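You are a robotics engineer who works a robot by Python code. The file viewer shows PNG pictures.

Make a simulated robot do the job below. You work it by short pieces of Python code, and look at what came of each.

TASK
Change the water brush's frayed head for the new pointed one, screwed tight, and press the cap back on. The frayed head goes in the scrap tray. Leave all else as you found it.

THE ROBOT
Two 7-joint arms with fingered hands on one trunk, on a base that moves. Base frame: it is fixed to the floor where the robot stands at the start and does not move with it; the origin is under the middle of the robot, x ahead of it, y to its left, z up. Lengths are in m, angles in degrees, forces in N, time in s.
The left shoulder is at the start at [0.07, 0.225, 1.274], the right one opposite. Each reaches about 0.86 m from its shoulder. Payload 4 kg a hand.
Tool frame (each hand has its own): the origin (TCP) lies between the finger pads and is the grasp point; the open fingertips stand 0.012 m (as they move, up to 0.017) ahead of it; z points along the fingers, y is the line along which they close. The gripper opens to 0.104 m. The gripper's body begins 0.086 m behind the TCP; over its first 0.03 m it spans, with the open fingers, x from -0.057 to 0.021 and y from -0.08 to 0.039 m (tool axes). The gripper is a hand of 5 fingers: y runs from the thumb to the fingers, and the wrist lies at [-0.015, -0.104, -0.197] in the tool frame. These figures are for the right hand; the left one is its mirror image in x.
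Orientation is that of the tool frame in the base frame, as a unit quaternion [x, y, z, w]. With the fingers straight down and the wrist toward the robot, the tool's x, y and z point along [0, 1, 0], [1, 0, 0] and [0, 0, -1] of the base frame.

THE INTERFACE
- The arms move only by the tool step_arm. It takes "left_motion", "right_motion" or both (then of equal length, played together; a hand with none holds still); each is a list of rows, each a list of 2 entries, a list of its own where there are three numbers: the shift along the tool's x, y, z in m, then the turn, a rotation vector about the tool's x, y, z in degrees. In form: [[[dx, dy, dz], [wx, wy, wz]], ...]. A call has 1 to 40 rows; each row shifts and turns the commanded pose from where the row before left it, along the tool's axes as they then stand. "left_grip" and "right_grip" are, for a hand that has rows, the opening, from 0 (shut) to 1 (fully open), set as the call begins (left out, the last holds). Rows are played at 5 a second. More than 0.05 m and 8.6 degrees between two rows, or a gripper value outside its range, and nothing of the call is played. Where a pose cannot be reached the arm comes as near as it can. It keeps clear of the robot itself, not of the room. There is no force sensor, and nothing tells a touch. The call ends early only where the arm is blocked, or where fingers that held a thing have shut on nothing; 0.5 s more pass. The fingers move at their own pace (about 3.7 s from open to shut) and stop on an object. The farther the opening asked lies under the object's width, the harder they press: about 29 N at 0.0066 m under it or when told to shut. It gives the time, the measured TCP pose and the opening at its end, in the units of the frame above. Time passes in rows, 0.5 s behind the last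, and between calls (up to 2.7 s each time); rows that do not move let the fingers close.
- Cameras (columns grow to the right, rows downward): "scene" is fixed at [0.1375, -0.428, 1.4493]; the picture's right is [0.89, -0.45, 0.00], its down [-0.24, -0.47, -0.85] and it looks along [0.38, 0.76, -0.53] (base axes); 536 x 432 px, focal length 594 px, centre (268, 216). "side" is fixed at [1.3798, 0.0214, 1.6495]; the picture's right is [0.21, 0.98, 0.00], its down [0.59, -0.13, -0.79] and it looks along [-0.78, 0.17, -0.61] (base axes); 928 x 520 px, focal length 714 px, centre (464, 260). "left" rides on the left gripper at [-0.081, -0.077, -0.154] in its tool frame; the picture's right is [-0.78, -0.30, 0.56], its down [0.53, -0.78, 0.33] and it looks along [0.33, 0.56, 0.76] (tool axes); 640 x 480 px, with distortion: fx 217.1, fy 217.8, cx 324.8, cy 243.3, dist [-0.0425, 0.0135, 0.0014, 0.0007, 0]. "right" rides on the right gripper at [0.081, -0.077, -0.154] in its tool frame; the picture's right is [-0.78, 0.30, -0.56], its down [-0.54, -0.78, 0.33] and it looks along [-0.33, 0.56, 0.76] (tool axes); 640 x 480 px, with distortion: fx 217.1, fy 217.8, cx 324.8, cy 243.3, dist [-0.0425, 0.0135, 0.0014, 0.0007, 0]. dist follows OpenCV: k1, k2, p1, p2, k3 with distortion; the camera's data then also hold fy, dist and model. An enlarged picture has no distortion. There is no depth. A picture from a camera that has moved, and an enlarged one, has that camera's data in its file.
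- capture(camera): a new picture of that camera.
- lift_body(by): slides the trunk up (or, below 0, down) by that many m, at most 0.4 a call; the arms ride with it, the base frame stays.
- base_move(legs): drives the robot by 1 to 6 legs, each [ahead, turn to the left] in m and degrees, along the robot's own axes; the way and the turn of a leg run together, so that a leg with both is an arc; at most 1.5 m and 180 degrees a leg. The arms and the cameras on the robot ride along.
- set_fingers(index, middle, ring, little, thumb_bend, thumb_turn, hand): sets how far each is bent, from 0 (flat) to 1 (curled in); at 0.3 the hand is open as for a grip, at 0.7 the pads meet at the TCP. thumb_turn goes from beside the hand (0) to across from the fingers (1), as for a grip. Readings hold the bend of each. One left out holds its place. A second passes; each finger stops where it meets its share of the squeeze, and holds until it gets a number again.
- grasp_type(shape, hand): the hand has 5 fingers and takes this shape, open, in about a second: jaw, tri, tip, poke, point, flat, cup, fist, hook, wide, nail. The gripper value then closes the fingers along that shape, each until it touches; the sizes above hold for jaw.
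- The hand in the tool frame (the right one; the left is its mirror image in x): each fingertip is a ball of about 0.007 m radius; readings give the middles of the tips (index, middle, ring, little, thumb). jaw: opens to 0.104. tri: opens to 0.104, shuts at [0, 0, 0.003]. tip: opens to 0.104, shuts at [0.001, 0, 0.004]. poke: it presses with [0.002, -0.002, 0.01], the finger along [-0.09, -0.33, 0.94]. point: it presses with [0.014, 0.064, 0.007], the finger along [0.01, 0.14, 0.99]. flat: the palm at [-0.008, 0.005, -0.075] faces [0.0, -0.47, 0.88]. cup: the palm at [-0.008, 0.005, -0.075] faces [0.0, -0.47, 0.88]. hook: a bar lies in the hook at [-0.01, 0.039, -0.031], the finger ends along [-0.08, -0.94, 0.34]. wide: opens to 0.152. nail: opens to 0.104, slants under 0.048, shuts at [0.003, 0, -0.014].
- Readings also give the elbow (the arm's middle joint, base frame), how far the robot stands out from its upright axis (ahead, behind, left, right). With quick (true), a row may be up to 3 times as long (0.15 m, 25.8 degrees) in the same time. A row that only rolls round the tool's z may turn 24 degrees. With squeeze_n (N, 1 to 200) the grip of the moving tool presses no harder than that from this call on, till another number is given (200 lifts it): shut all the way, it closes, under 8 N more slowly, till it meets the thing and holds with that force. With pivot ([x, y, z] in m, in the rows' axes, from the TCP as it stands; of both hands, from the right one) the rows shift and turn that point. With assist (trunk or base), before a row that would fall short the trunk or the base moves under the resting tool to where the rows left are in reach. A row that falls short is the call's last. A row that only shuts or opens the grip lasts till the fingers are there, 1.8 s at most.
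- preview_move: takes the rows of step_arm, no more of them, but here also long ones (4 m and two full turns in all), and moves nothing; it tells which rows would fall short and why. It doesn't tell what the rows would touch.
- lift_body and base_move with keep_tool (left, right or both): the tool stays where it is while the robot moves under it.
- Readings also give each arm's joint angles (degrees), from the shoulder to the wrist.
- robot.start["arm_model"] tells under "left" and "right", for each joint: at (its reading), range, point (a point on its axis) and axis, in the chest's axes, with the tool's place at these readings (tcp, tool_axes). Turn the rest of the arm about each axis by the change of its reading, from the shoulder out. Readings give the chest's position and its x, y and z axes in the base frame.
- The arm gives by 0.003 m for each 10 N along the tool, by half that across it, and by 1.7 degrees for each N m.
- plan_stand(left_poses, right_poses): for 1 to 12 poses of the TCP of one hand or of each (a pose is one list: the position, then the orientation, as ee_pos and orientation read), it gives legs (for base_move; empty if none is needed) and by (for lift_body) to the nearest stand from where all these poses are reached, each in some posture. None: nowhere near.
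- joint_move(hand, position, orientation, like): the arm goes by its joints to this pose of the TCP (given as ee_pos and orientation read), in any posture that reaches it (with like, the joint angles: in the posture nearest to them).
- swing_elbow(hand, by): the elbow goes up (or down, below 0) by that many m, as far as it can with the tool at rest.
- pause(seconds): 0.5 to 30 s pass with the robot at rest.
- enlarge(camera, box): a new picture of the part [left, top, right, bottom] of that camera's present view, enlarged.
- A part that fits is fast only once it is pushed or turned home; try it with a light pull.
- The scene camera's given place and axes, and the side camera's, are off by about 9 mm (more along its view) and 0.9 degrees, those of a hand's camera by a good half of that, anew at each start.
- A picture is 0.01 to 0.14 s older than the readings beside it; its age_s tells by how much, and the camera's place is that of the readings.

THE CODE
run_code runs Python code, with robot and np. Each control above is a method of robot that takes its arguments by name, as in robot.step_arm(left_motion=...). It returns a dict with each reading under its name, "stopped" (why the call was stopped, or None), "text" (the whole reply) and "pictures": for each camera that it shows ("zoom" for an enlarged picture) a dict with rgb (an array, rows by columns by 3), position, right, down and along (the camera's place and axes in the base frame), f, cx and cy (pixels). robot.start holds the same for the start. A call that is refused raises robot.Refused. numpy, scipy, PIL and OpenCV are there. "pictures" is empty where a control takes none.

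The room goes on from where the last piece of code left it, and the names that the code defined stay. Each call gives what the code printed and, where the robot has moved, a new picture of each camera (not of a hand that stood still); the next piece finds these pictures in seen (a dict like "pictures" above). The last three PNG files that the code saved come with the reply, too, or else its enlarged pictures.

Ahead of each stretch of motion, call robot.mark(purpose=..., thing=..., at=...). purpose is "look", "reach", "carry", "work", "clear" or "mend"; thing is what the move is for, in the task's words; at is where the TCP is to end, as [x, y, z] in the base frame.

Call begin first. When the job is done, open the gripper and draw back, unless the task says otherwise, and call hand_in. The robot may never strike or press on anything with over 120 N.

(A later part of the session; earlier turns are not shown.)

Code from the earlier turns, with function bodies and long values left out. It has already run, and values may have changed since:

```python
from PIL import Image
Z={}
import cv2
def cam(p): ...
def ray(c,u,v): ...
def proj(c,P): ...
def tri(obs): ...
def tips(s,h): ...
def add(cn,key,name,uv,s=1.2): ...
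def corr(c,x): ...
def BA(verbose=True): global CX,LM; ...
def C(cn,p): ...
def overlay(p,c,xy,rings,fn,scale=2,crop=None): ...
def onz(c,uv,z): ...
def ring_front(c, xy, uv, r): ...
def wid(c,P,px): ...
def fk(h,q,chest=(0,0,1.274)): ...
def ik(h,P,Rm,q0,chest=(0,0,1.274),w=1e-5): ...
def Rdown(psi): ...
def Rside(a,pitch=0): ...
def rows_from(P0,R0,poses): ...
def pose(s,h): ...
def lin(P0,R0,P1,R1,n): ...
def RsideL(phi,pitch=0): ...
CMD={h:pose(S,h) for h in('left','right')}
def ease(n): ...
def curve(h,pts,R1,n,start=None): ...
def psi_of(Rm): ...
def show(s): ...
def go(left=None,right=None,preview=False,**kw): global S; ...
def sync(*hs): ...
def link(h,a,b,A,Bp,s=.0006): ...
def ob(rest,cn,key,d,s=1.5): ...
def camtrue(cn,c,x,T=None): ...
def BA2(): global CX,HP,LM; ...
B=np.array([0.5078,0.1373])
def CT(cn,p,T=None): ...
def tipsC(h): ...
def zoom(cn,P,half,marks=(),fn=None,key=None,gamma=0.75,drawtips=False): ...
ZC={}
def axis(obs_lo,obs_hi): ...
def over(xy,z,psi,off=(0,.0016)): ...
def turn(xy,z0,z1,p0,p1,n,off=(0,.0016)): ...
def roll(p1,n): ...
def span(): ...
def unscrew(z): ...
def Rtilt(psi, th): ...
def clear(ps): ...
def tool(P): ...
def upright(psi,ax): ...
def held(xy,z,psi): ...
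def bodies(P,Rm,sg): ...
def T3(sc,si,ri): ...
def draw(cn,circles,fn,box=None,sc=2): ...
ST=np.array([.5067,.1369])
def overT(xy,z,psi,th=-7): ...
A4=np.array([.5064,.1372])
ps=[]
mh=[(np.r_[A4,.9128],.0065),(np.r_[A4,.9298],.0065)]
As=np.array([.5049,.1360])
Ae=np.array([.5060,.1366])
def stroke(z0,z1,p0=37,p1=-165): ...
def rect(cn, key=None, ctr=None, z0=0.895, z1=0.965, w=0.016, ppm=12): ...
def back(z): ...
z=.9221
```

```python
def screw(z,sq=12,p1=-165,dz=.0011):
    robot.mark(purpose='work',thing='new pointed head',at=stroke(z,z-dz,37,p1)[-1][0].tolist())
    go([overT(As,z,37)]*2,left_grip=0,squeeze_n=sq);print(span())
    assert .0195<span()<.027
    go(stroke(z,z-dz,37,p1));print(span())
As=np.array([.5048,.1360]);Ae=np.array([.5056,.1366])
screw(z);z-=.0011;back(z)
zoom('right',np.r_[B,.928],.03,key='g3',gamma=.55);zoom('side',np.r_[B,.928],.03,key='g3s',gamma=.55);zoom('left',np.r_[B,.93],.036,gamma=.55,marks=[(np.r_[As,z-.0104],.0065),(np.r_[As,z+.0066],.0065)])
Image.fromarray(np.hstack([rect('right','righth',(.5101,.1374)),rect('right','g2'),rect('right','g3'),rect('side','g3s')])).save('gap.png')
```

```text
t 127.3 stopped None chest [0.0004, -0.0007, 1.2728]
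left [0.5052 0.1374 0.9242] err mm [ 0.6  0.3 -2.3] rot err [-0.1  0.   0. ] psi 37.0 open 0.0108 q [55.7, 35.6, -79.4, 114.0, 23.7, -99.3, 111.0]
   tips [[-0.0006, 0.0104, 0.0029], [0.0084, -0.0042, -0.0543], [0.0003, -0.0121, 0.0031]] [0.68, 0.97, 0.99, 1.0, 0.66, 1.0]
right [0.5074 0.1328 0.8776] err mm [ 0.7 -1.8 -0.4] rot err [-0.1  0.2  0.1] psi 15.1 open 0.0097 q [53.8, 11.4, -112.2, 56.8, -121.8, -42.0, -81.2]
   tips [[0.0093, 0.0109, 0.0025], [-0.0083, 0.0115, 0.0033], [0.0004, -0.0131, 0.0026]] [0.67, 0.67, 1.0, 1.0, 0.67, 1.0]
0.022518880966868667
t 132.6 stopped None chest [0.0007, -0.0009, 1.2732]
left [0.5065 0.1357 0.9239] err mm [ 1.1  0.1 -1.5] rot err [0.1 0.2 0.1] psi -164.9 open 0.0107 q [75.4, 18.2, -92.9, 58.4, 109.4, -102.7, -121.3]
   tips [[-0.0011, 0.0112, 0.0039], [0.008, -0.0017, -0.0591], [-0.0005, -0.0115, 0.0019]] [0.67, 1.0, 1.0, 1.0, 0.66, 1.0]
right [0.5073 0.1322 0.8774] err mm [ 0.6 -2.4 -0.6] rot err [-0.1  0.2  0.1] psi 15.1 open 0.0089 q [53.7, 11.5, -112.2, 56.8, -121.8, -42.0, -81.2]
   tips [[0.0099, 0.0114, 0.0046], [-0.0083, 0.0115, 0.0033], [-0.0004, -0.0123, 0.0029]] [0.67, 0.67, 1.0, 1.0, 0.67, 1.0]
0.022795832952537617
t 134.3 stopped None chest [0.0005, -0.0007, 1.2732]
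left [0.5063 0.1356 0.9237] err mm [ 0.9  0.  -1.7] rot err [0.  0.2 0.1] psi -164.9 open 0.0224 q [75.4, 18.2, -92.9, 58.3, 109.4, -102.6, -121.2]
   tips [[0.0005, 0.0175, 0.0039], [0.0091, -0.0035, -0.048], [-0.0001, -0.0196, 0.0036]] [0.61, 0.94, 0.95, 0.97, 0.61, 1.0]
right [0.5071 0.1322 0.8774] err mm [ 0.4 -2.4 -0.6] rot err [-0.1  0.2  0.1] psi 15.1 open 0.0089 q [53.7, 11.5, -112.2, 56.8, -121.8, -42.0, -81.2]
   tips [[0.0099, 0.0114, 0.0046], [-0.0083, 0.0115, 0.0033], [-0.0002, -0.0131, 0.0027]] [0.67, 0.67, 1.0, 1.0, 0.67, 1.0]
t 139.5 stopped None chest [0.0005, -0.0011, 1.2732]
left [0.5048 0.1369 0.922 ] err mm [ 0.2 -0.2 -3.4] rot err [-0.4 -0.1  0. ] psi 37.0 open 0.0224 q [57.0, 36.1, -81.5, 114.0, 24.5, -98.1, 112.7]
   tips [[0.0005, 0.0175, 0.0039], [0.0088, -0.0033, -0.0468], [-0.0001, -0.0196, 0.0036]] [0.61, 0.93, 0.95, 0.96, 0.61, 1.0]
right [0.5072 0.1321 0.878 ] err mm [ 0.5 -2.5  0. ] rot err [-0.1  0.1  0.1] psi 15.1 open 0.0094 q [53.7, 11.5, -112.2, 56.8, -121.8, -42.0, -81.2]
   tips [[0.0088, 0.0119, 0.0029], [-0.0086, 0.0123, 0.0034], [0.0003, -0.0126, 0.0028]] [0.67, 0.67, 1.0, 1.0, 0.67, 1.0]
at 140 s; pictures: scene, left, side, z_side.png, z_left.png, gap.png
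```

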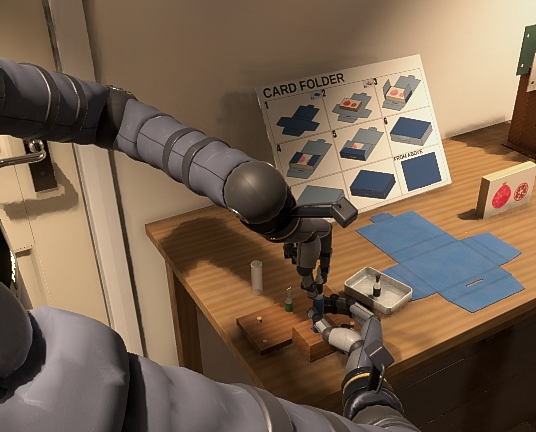

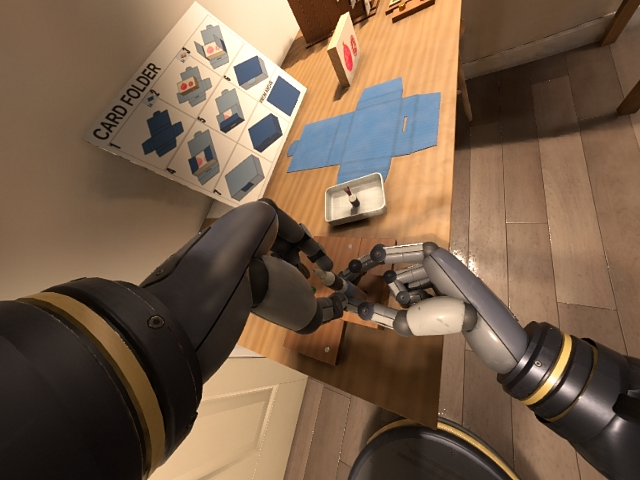

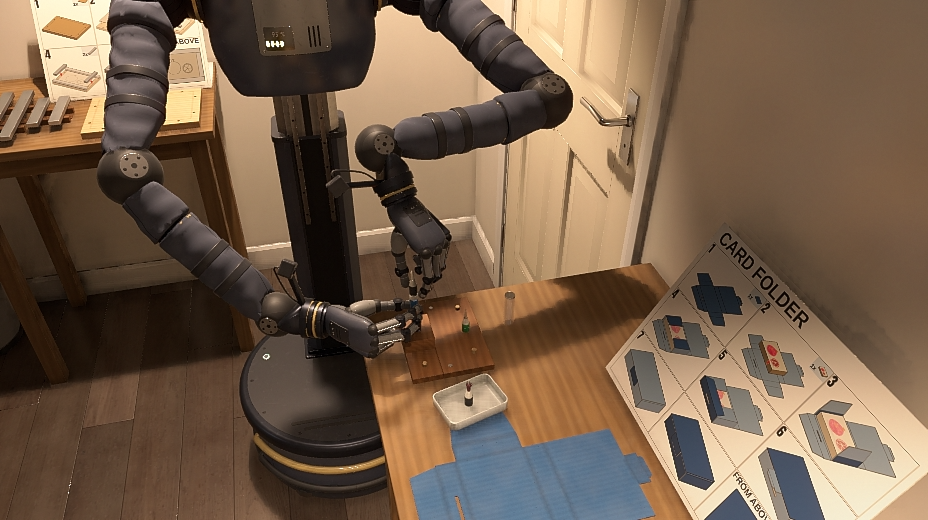

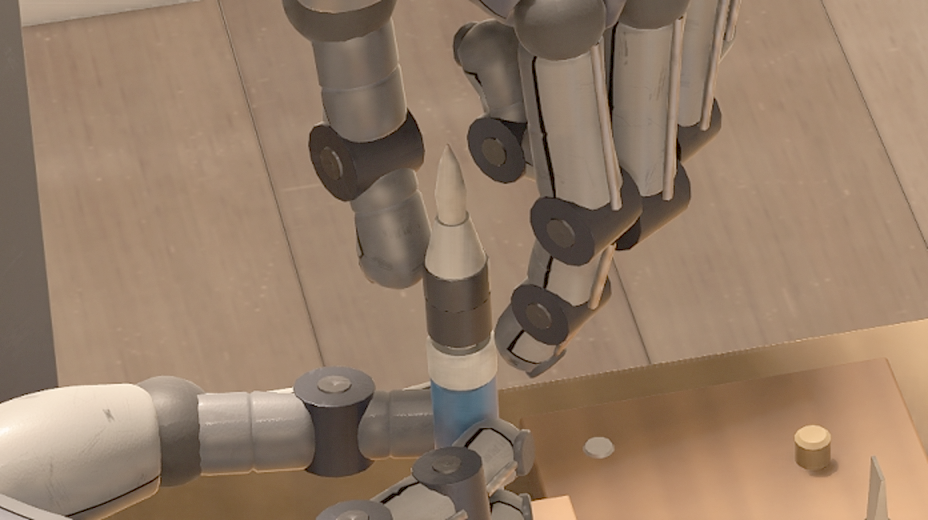

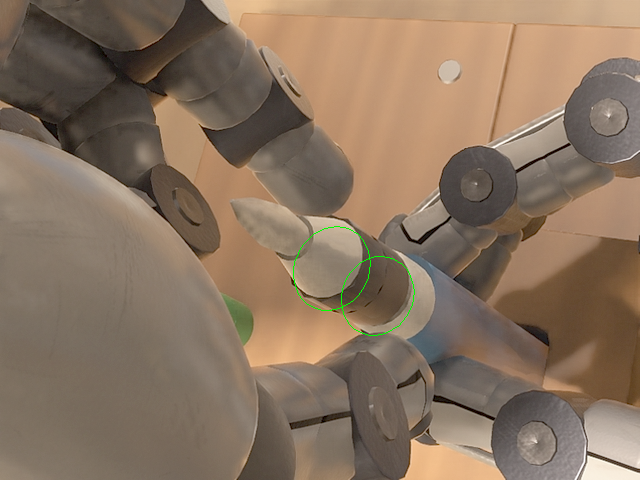

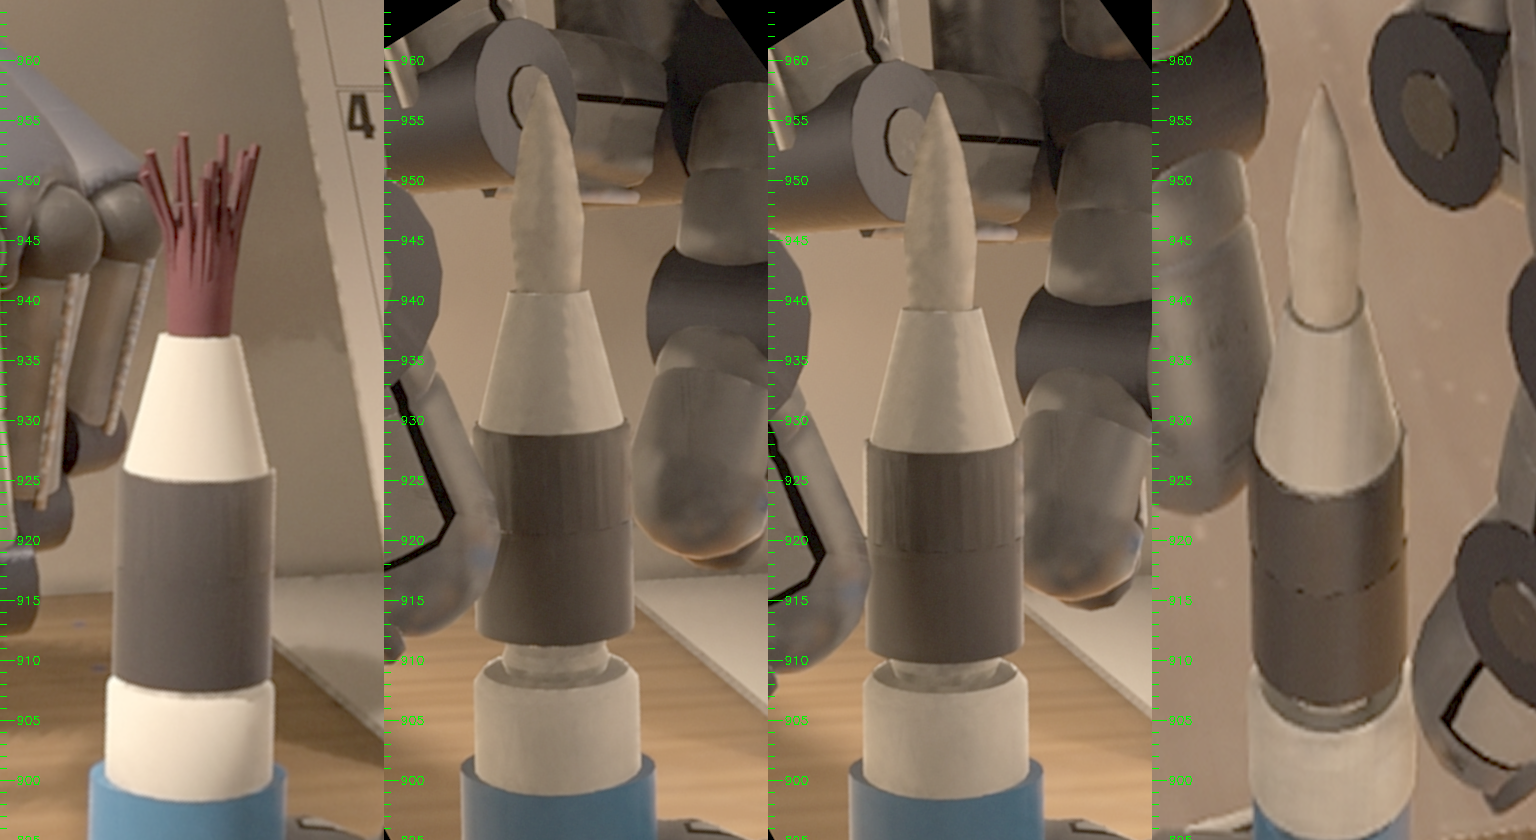

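```python
z+=.001;As=np.array([.5052,.1360]);Ae=np.array([.5056,.1364])
screw(z,dz=.0009);z-=.0009;back(z)
zoom('right',np.r_[B,.928],.03,key='g4',gamma=.55);zoom('side',np.r_[B,.928],.03,key='g4s',gamma=.55);zoom('left',np.r_[B,.93],.036,gamma=.55,marks=[(np.r_[As,z-.0104],.0065),(np.r_[As,z+.0066],.0065)])
Image.fromarray(np.hstack([rect('right','righth',(.5101,.1374)),rect('right','g3'),rect('right','g4'),rect('side','g4s')])).save('gap.png')
```

```text
t 140.4 stopped None chest [0.0002, -0.0008, 1.2732]
left [0.5051 0.1372 0.9245] err mm [ 0.1  0.1 -1.9] rot err [-0.2 -0.2 -0.1] psi 36.9 open 0.0066 q [57.2, 36.1, -81.4, 114.2, 24.7, -98.3, 112.5]
   tips [[-0.0004, 0.0106, 0.0059], [0.009, -0.0028, -0.0471], [0.0004, -0.0133, 0.0032]] [0.65, 0.93, 0.95, 0.96, 0.65, 1.0]
right [0.507  0.1321 0.878 ] err mm [ 0.3 -2.5  0. ] rot err [-0.1  0.1  0.1] psi 15.1 open 0.0093 q [53.7, 11.5, -112.2, 56.9, -121.8, -42.0, -81.2]
   tips [[0.0096, 0.011, 0.0029], [-0.0086, 0.0123, 0.0034], [-0.0007, -0.0131, 0.0031]] [0.67, 0.67, 1.0, 1.0, 0.67, 1.0]
0.02406532775592304
t 146.0 stopped None chest [0.0011, -0.0008, 1.2744]
left [0.5051 0.135  0.9227] err mm [-0.3 -0.4 -2.8] rot err [-0.1  0.3 -0. ] psi -165.0 open 0.0082 q [75.7, 18.3, -93.6, 58.5, 110.0, -102.3, -121.4]
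   tips [[-0.0017, 0.0104, 0.0041], [0.008, -0.002, -0.0582], [-0.0014, -0.0132, 0.0019]] [0.67, 1.0, 1.0, 1.0, 0.65, 1.0]
right [0.5076 0.1342 0.8776] err mm [ 0.9 -0.4 -0.4] rot err [-0.1  0.1  0.1] psi 15.1 open 0.0092 q [53.8, 11.4, -112.2, 56.9, -121.7, -42.0, -81.3]
   tips [[0.0076, 0.0118, 0.0032], [-0.0086, 0.0123, 0.0034], [-0.0011, -0.0123, 0.0031]] [0.67, 0.66, 1.0, 1.0, 0.67, 1.0]
0.023704219033750088
t 148.1 stopped None chest [0.0007, -0.0008, 1.2744]
left [0.5058 0.1357 0.925 ] err mm [ 0.4  0.3 -0.5] rot err [-0.1  0.3  0.1] psi -164.9 open 0.0248 q [75.8, 18.3, -93.5, 58.6, 110.0, -102.4, -121.3]
   tips [[0.0, 0.0185, 0.0037], [0.0089, -0.0043, -0.0467], [-0.0003, -0.0199, 0.0024]] [0.6, 0.93, 0.95, 0.96, 0.6, 1.0]
right [0.5065 0.134  0.8775] err mm [-0.2 -0.6 -0.5] rot err [-0.1  0.1  0.1] psi 15.1 open 0.0091 q [53.7, 11.5, -112.2, 56.8, -121.8, -42.0, -81.2]
   tips [[0.0081, 0.0121, 0.0044], [-0.0084, 0.0118, 0.0036], [-0.0011, -0.0123, 0.0031]] [0.66, 0.66, 1.0, 1.0, 0.67, 1.0]
t 153.4 stopped None chest [0.0006, -0.001, 1.2746]
left [0.5047 0.1345 0.9238] err mm [-0.3 -2.6 -1.7] rot err [-0.1 -0.1  0.2] psi 37.2 open 0.0248 q [58.8, 35.6, -83.5, 113.8, 25.5, -98.3, 114.1]
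   tips [[0.0, 0.0185, 0.0037], [0.0089, -0.0043, -0.0467], [-0.0003, -0.0199, 0.0024]] [0.6, 0.93, 0.95, 0.96, 0.6, 1.0]
right [0.5063 0.1341 0.8778] err mm [-0.4 -0.5 -0.2] rot err [-0.1  0.2  0.1] psi 15.1 open 0.0092 q [53.7, 11.5, -112.3, 56.8, -121.8, -42.0, -81.1]
   tips [[0.0097, 0.0106, 0.0029], [-0.0087, 0.0121, 0.0031], [-0.0011, -0.0123, 0.0031]] [0.67, 0.67, 1.0, 1.0, 0.67, 1.0]
at 153 s; pictures: scene, side, z_side.png, z_left.png, gap.png
```

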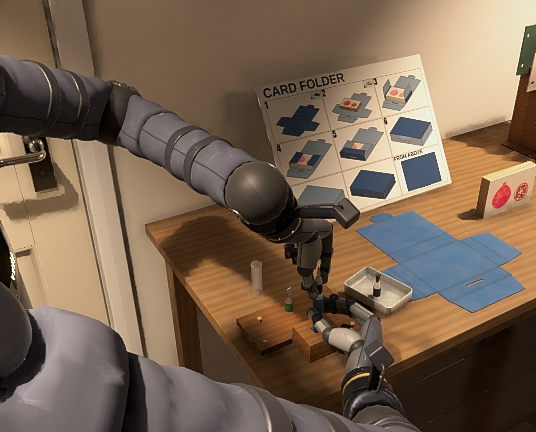

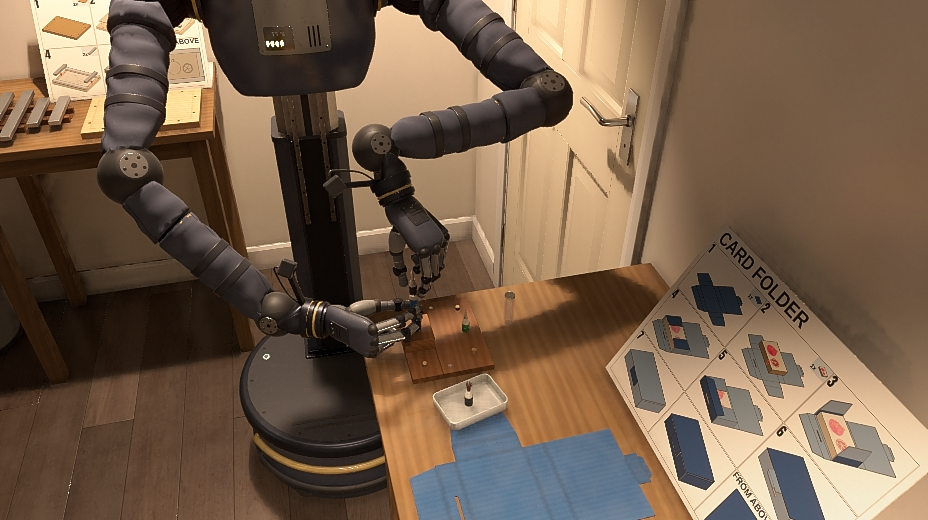

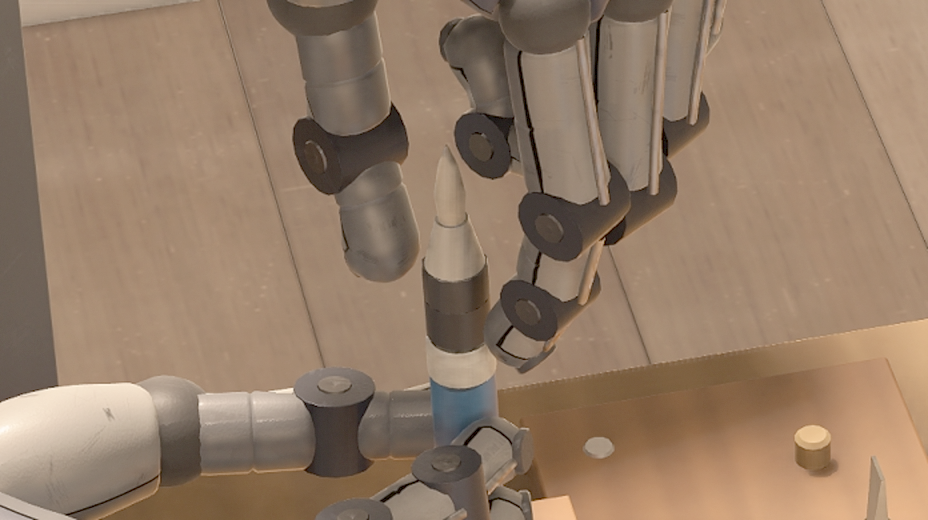

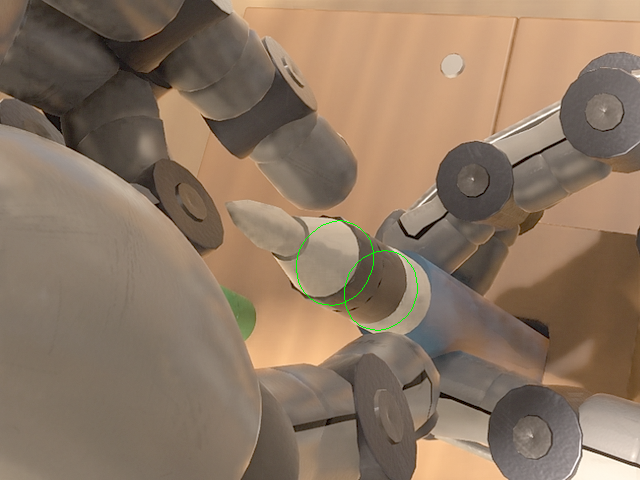

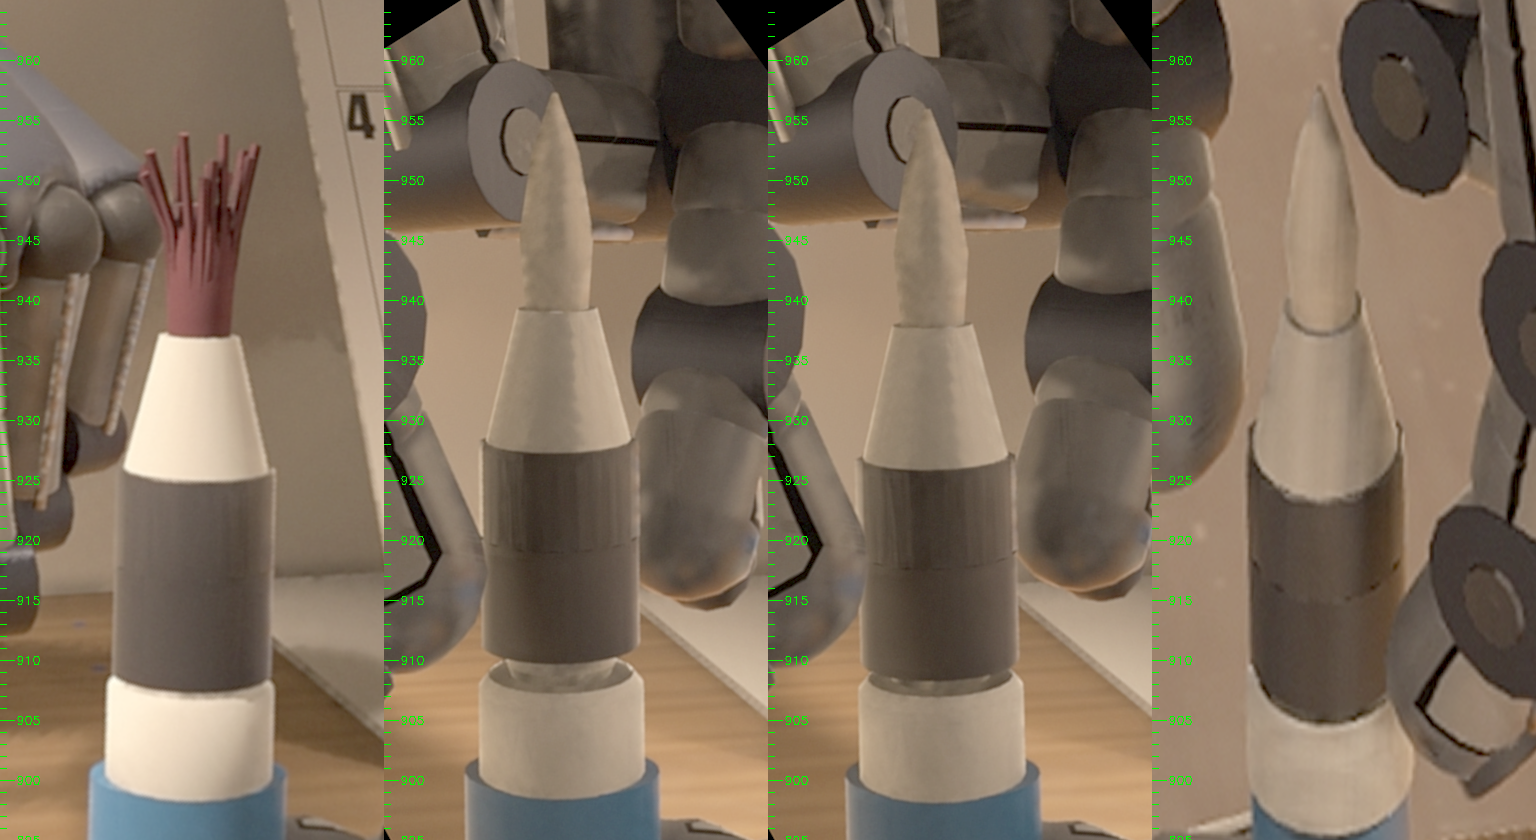

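```python
As=np.array([.5056,.1376]);Ae=np.array([.5056,.1368]);z=.9208
screw(z,sq=20,p1=-98,dz=.0007)
def look(k):
    zoom('right',np.r_[B,.928],.03,key=k,gamma=.55);zoom('side',np.r_[B,.928],.03,key=k+'s',gamma=.55);zoom('left',np.r_[B,.925],.025,gamma=.5,key=k+'l')
look('g5')
Image.fromarray(np.hstack([rect('right','righth',(.5101,.1374)),rect('right','g4'),rect('right','g5'),rect('side','g5s')])).save('gap.png')
```

```text
t 154.2 stopped None chest [-0.0001, -0.0008, 1.2757]
left [0.5057 0.1369 0.9231] err mm [ 0.3 -1.8 -2.1] rot err [-0.  -0.2 -0.1] psi 36.9 open 0.0057 q [58.9, 35.8, -83.5, 113.9, 25.6, -98.1, 113.8]
   tips [[-0.0017, 0.0119, 0.0049], [0.0089, -0.0043, -0.0467], [-0.0005, -0.0146, 0.0039]] [0.65, 0.93, 0.95, 0.96, 0.67, 1.0]
right [0.5063 0.134  0.8778] err mm [-0.4 -0.6 -0.2] rot err [-0.1  0.2  0.1] psi 15.1 open 0.0092 q [53.7, 11.5, -112.3, 56.8, -121.8, -42.0, -81.1]
   tips [[0.0097, 0.0106, 0.0029], [-0.0087, 0.0121, 0.0031], [-0.0011, -0.0123, 0.0031]] [0.67, 0.67, 1.0, 1.0, 0.67, 1.0]
0.0265459978151133
t 157.9 stopped None chest [0.0001, -0.0005, 1.2758]
left [0.5062 0.1336 0.9217] err mm [-0.3 -2.8 -2.8] rot err [-0.2  0.4 -0.1] psi -98.1 open 0.008 q [73.0, 39.6, -91.5, 80.2, 117.4, -63.6, -67.3]
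   tips [[-0.0019, 0.0099, 0.0035], [0.0089, -0.0019, -0.0587], [-0.0017, -0.0121, 0.0027]] [0.68, 1.0, 1.0, 1.0, 0.66, 1.0]
right [0.5063 0.1342 0.8775] err mm [-0.4 -0.4 -0.5] rot err [-0.1  0.2  0.1] psi 15.1 open 0.0102 q [53.7, 11.5, -112.2, 56.8, -121.8, -42.0, -81.2]
   tips [[0.0097, 0.0106, 0.0029], [-0.0081, 0.012, 0.0022], [-0.0011, -0.0123, 0.0031]] [0.68, 0.67, 1.0, 1.0, 0.66, 1.0]
0.022015449121014996
at 158 s; pictures: scene, left, side, z_side.png, z_left.png, gap.png
```

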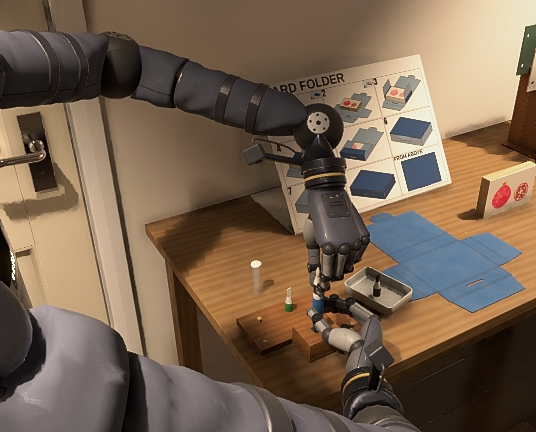

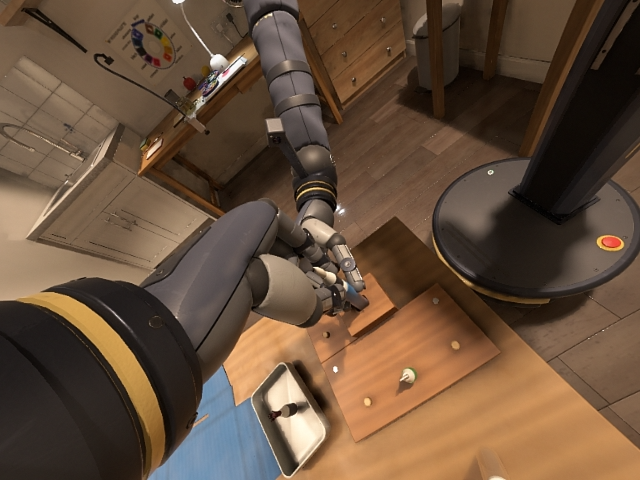

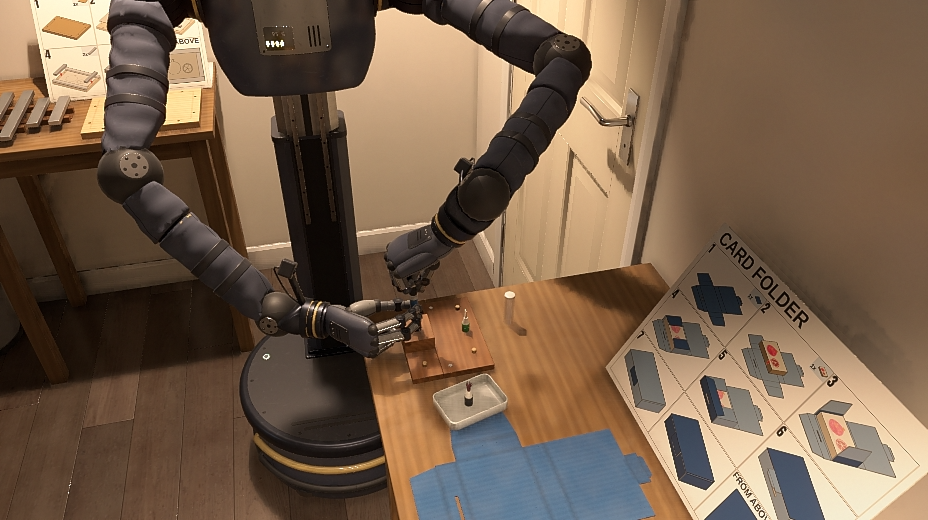

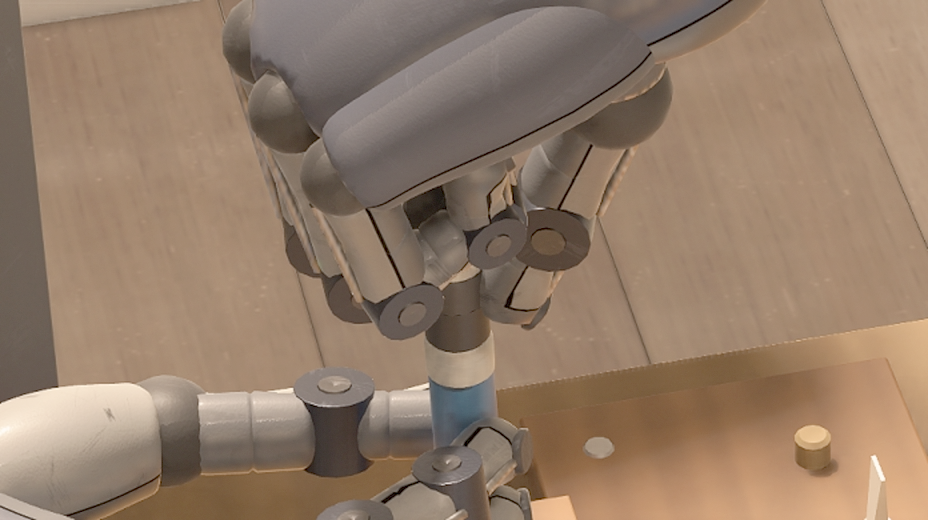

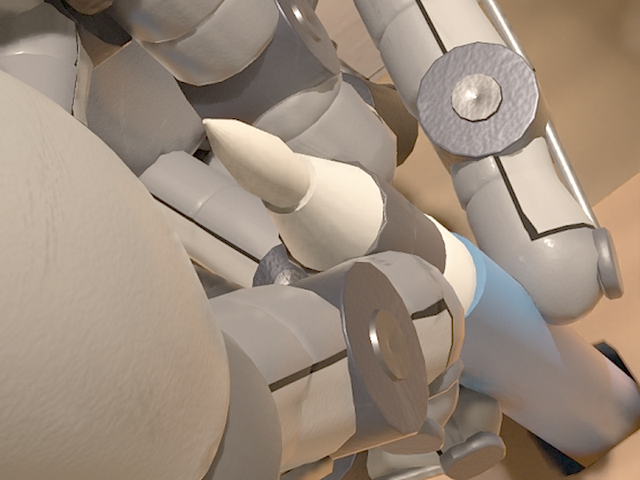

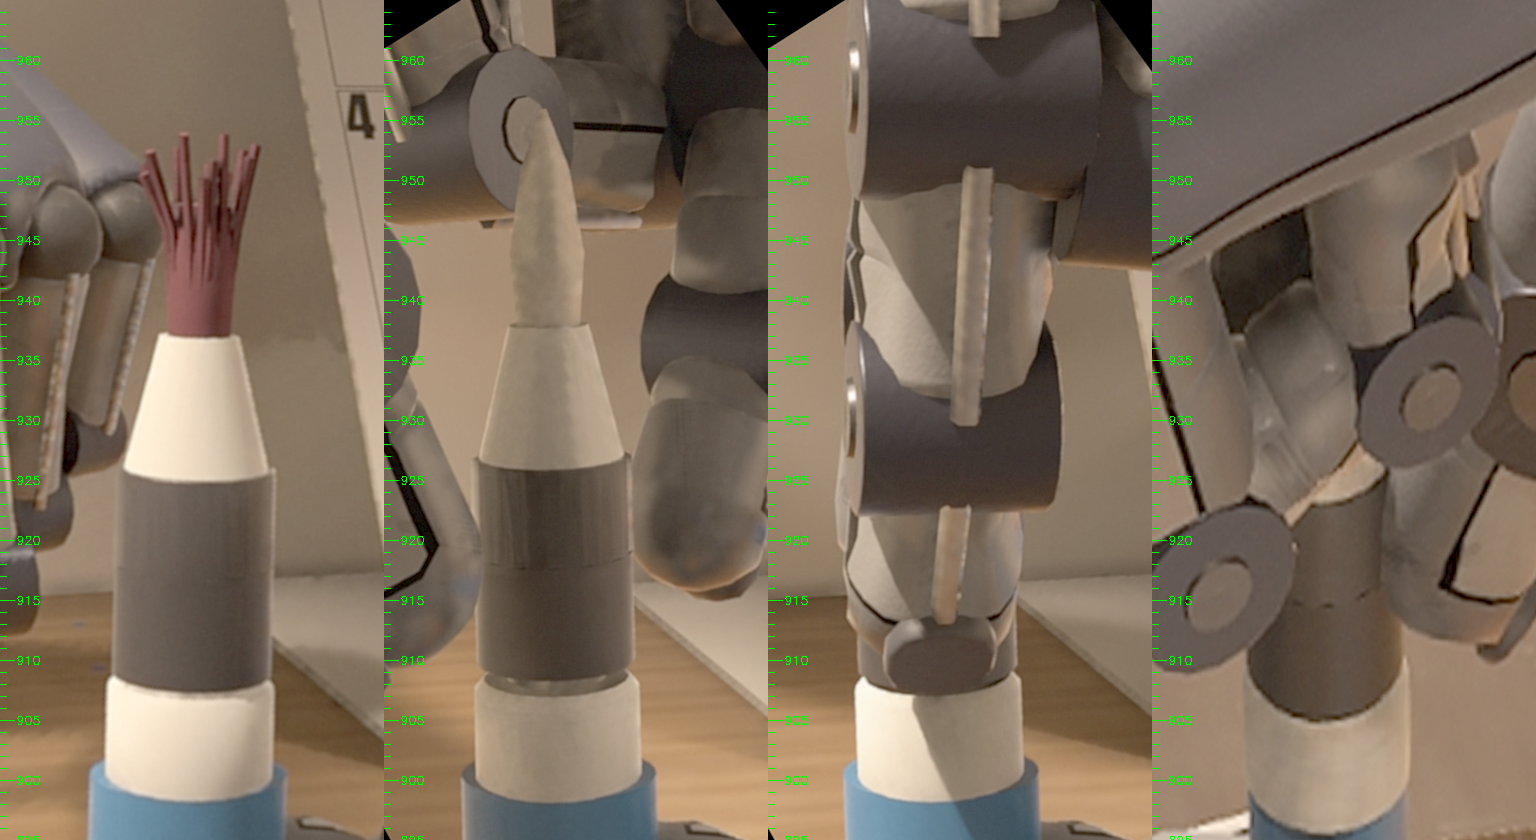

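```python
z-=.0007
go(stroke(z,z,-98,-131.5));print(span())
look('g6')
Image.fromarray(np.hstack([rect('right','g5'),rect('right','g6'),rect('side','g5s'),rect('side','g6s')])).save('gap.png')
```

```text
t 159.7 stopped None chest [0.0004, -0.0003, 1.276]
left [0.5049 0.1345 0.9232] err mm [-1.1 -1.4 -1.3] rot err [-0.2 -0.1  0.2] psi -131.3 open 0.0079 q [74.5, 28.3, -91.8, 66.4, 117.9, -85.5, -95.6]
   tips [[-0.0019, 0.0099, 0.0035], [0.0089, -0.0019, -0.0587], [-0.001, -0.0121, 0.0021]] [0.68, 1.0, 1.0, 1.0, 0.66, 1.0]
right [0.5065 0.1345 0.8776] err mm [-0.2 -0.1 -0.4] rot err [-0.1  0.2  0.1] psi 15.1 open 0.0093 q [53.7, 11.4, -112.3, 56.7, -121.8, -42.1, -81.1]
   tips [[0.0097, 0.0106, 0.0029], [-0.0081, 0.012, 0.0022], [0.0, -0.012, 0.0032]] [0.68, 0.67, 1.0, 1.0, 0.67, 1.0]
0.022062864727863424
at 160 s; pictures: scene, left, side, z_side.png, z_left.png, gap.png
```

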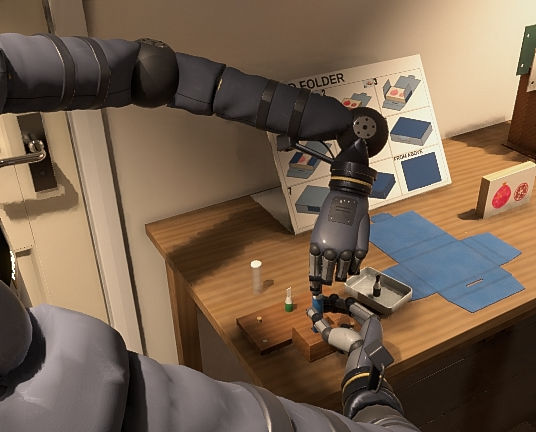

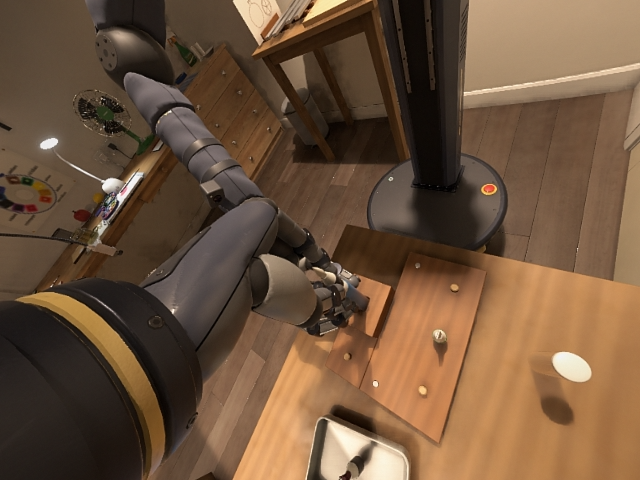

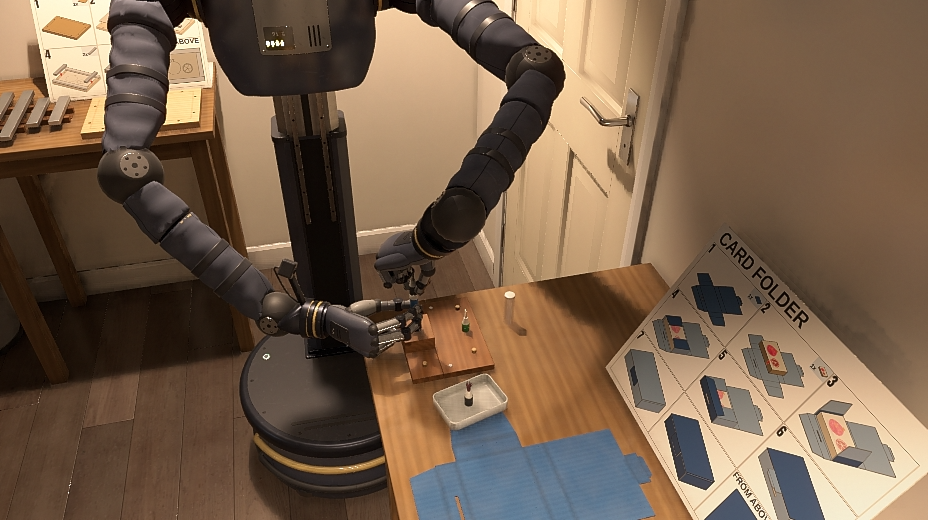

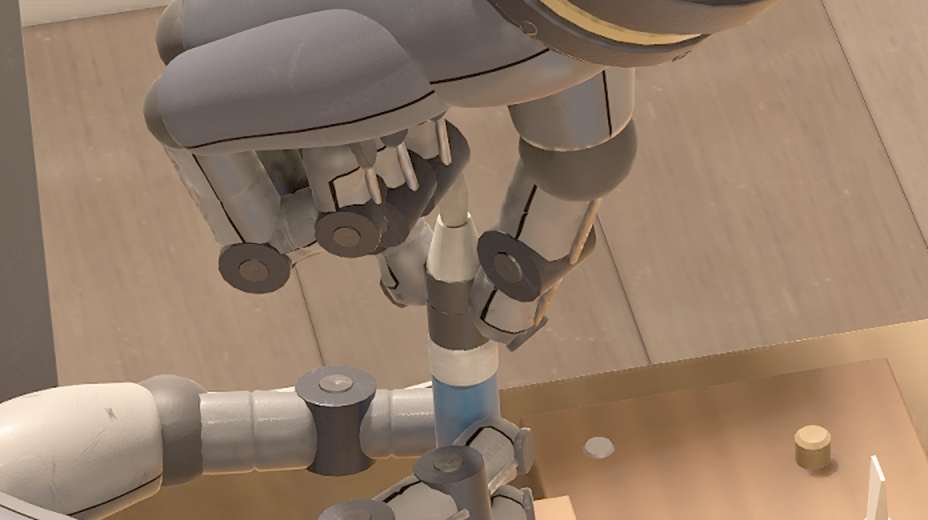

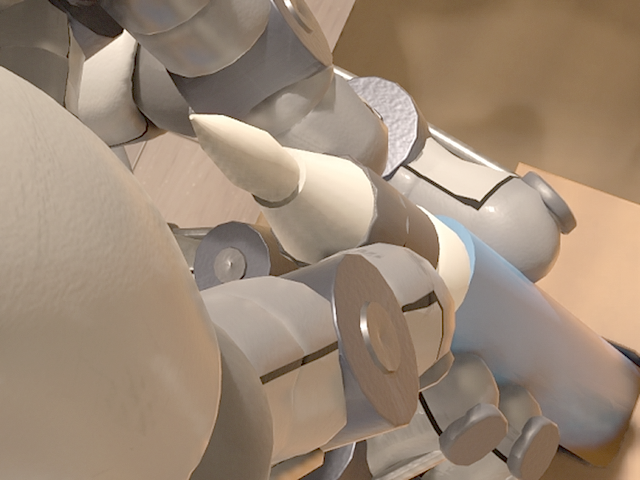

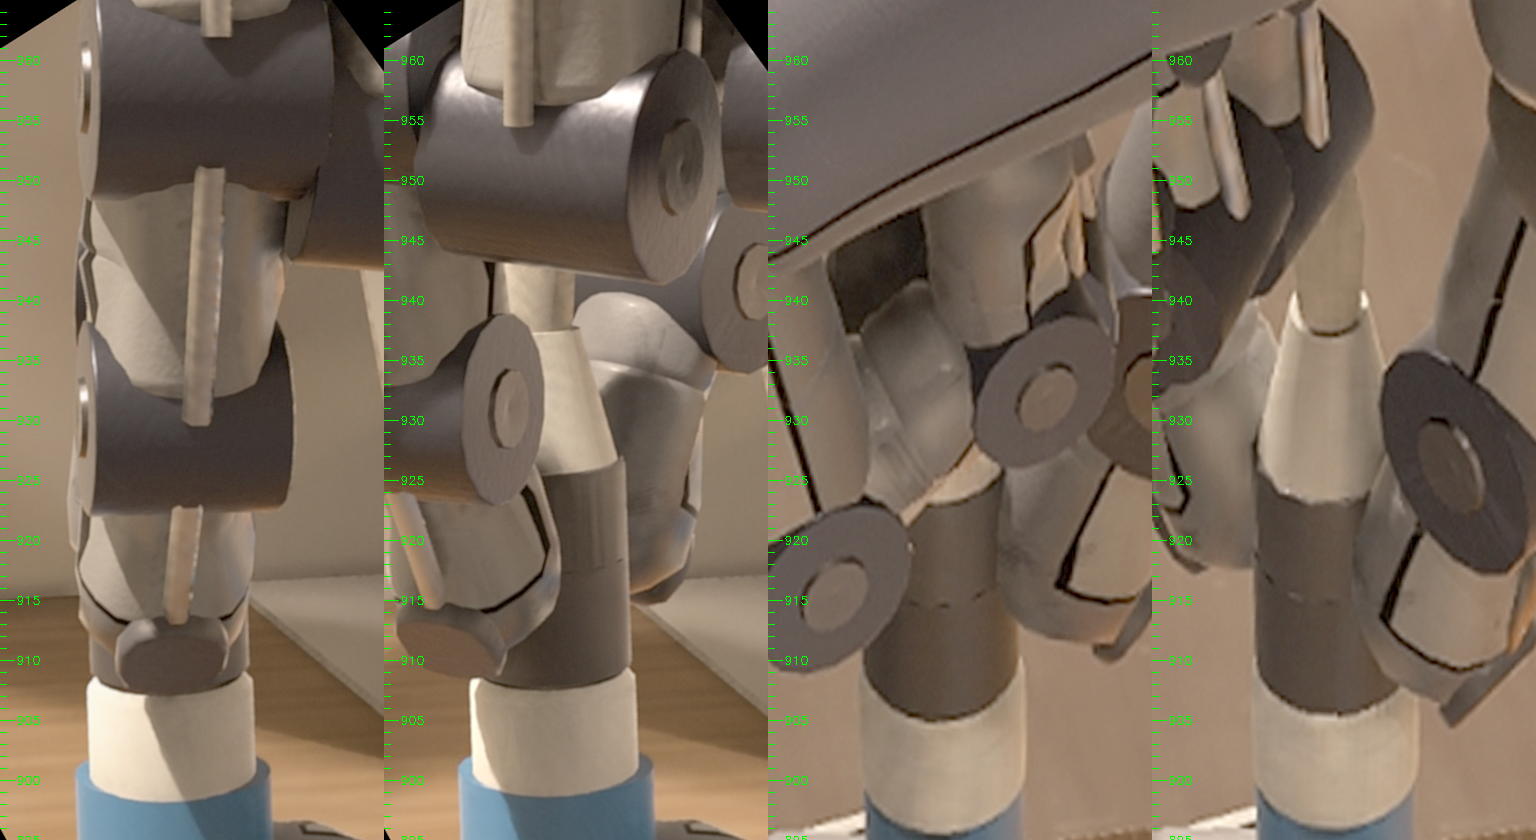

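```python
go(stroke(z,z-.0003,-131.5,-165));print(span());z-=.0003
look('g7')
Image.fromarray(np.hstack([rect('right','g6'),rect('right','g7'),rect('side','g6s'),rect('side','g7s')])).save('gap.png')
```

```text
t 161.0 stopped None chest [0.0004, -0.0004, 1.2736]
left [0.5041 0.1326 0.9225] err mm [-1.3 -3.2 -1.7] rot err [-0.1  0.1 -0.2] psi -165.2 open 0.0079 q [76.8, 18.3, -96.0, 59.1, 111.7, -100.8, -121.6]
   tips [[-0.0019, 0.0099, 0.0035], [0.0089, -0.0019, -0.0587], [-0.001, -0.0121, 0.0021]] [0.68, 1.0, 1.0, 1.0, 0.66, 1.0]
right [0.5064 0.1343 0.8773] err mm [-0.3 -0.3 -0.7] rot err [-0.1  0.1  0.1] psi 15.1 open 0.0094 q [53.7, 11.5, -112.2, 56.9, -121.8, -42.0, -81.3]
   tips [[0.0097, 0.0106, 0.0029], [-0.0081, 0.012, 0.0022], [0.0006, -0.0127, 0.003]] [0.68, 0.67, 1.0, 1.0, 0.67, 1.0]
0.022062864727863424
at 161 s; pictures: scene, left, side, z_side.png, z_left.png, gap.png
```

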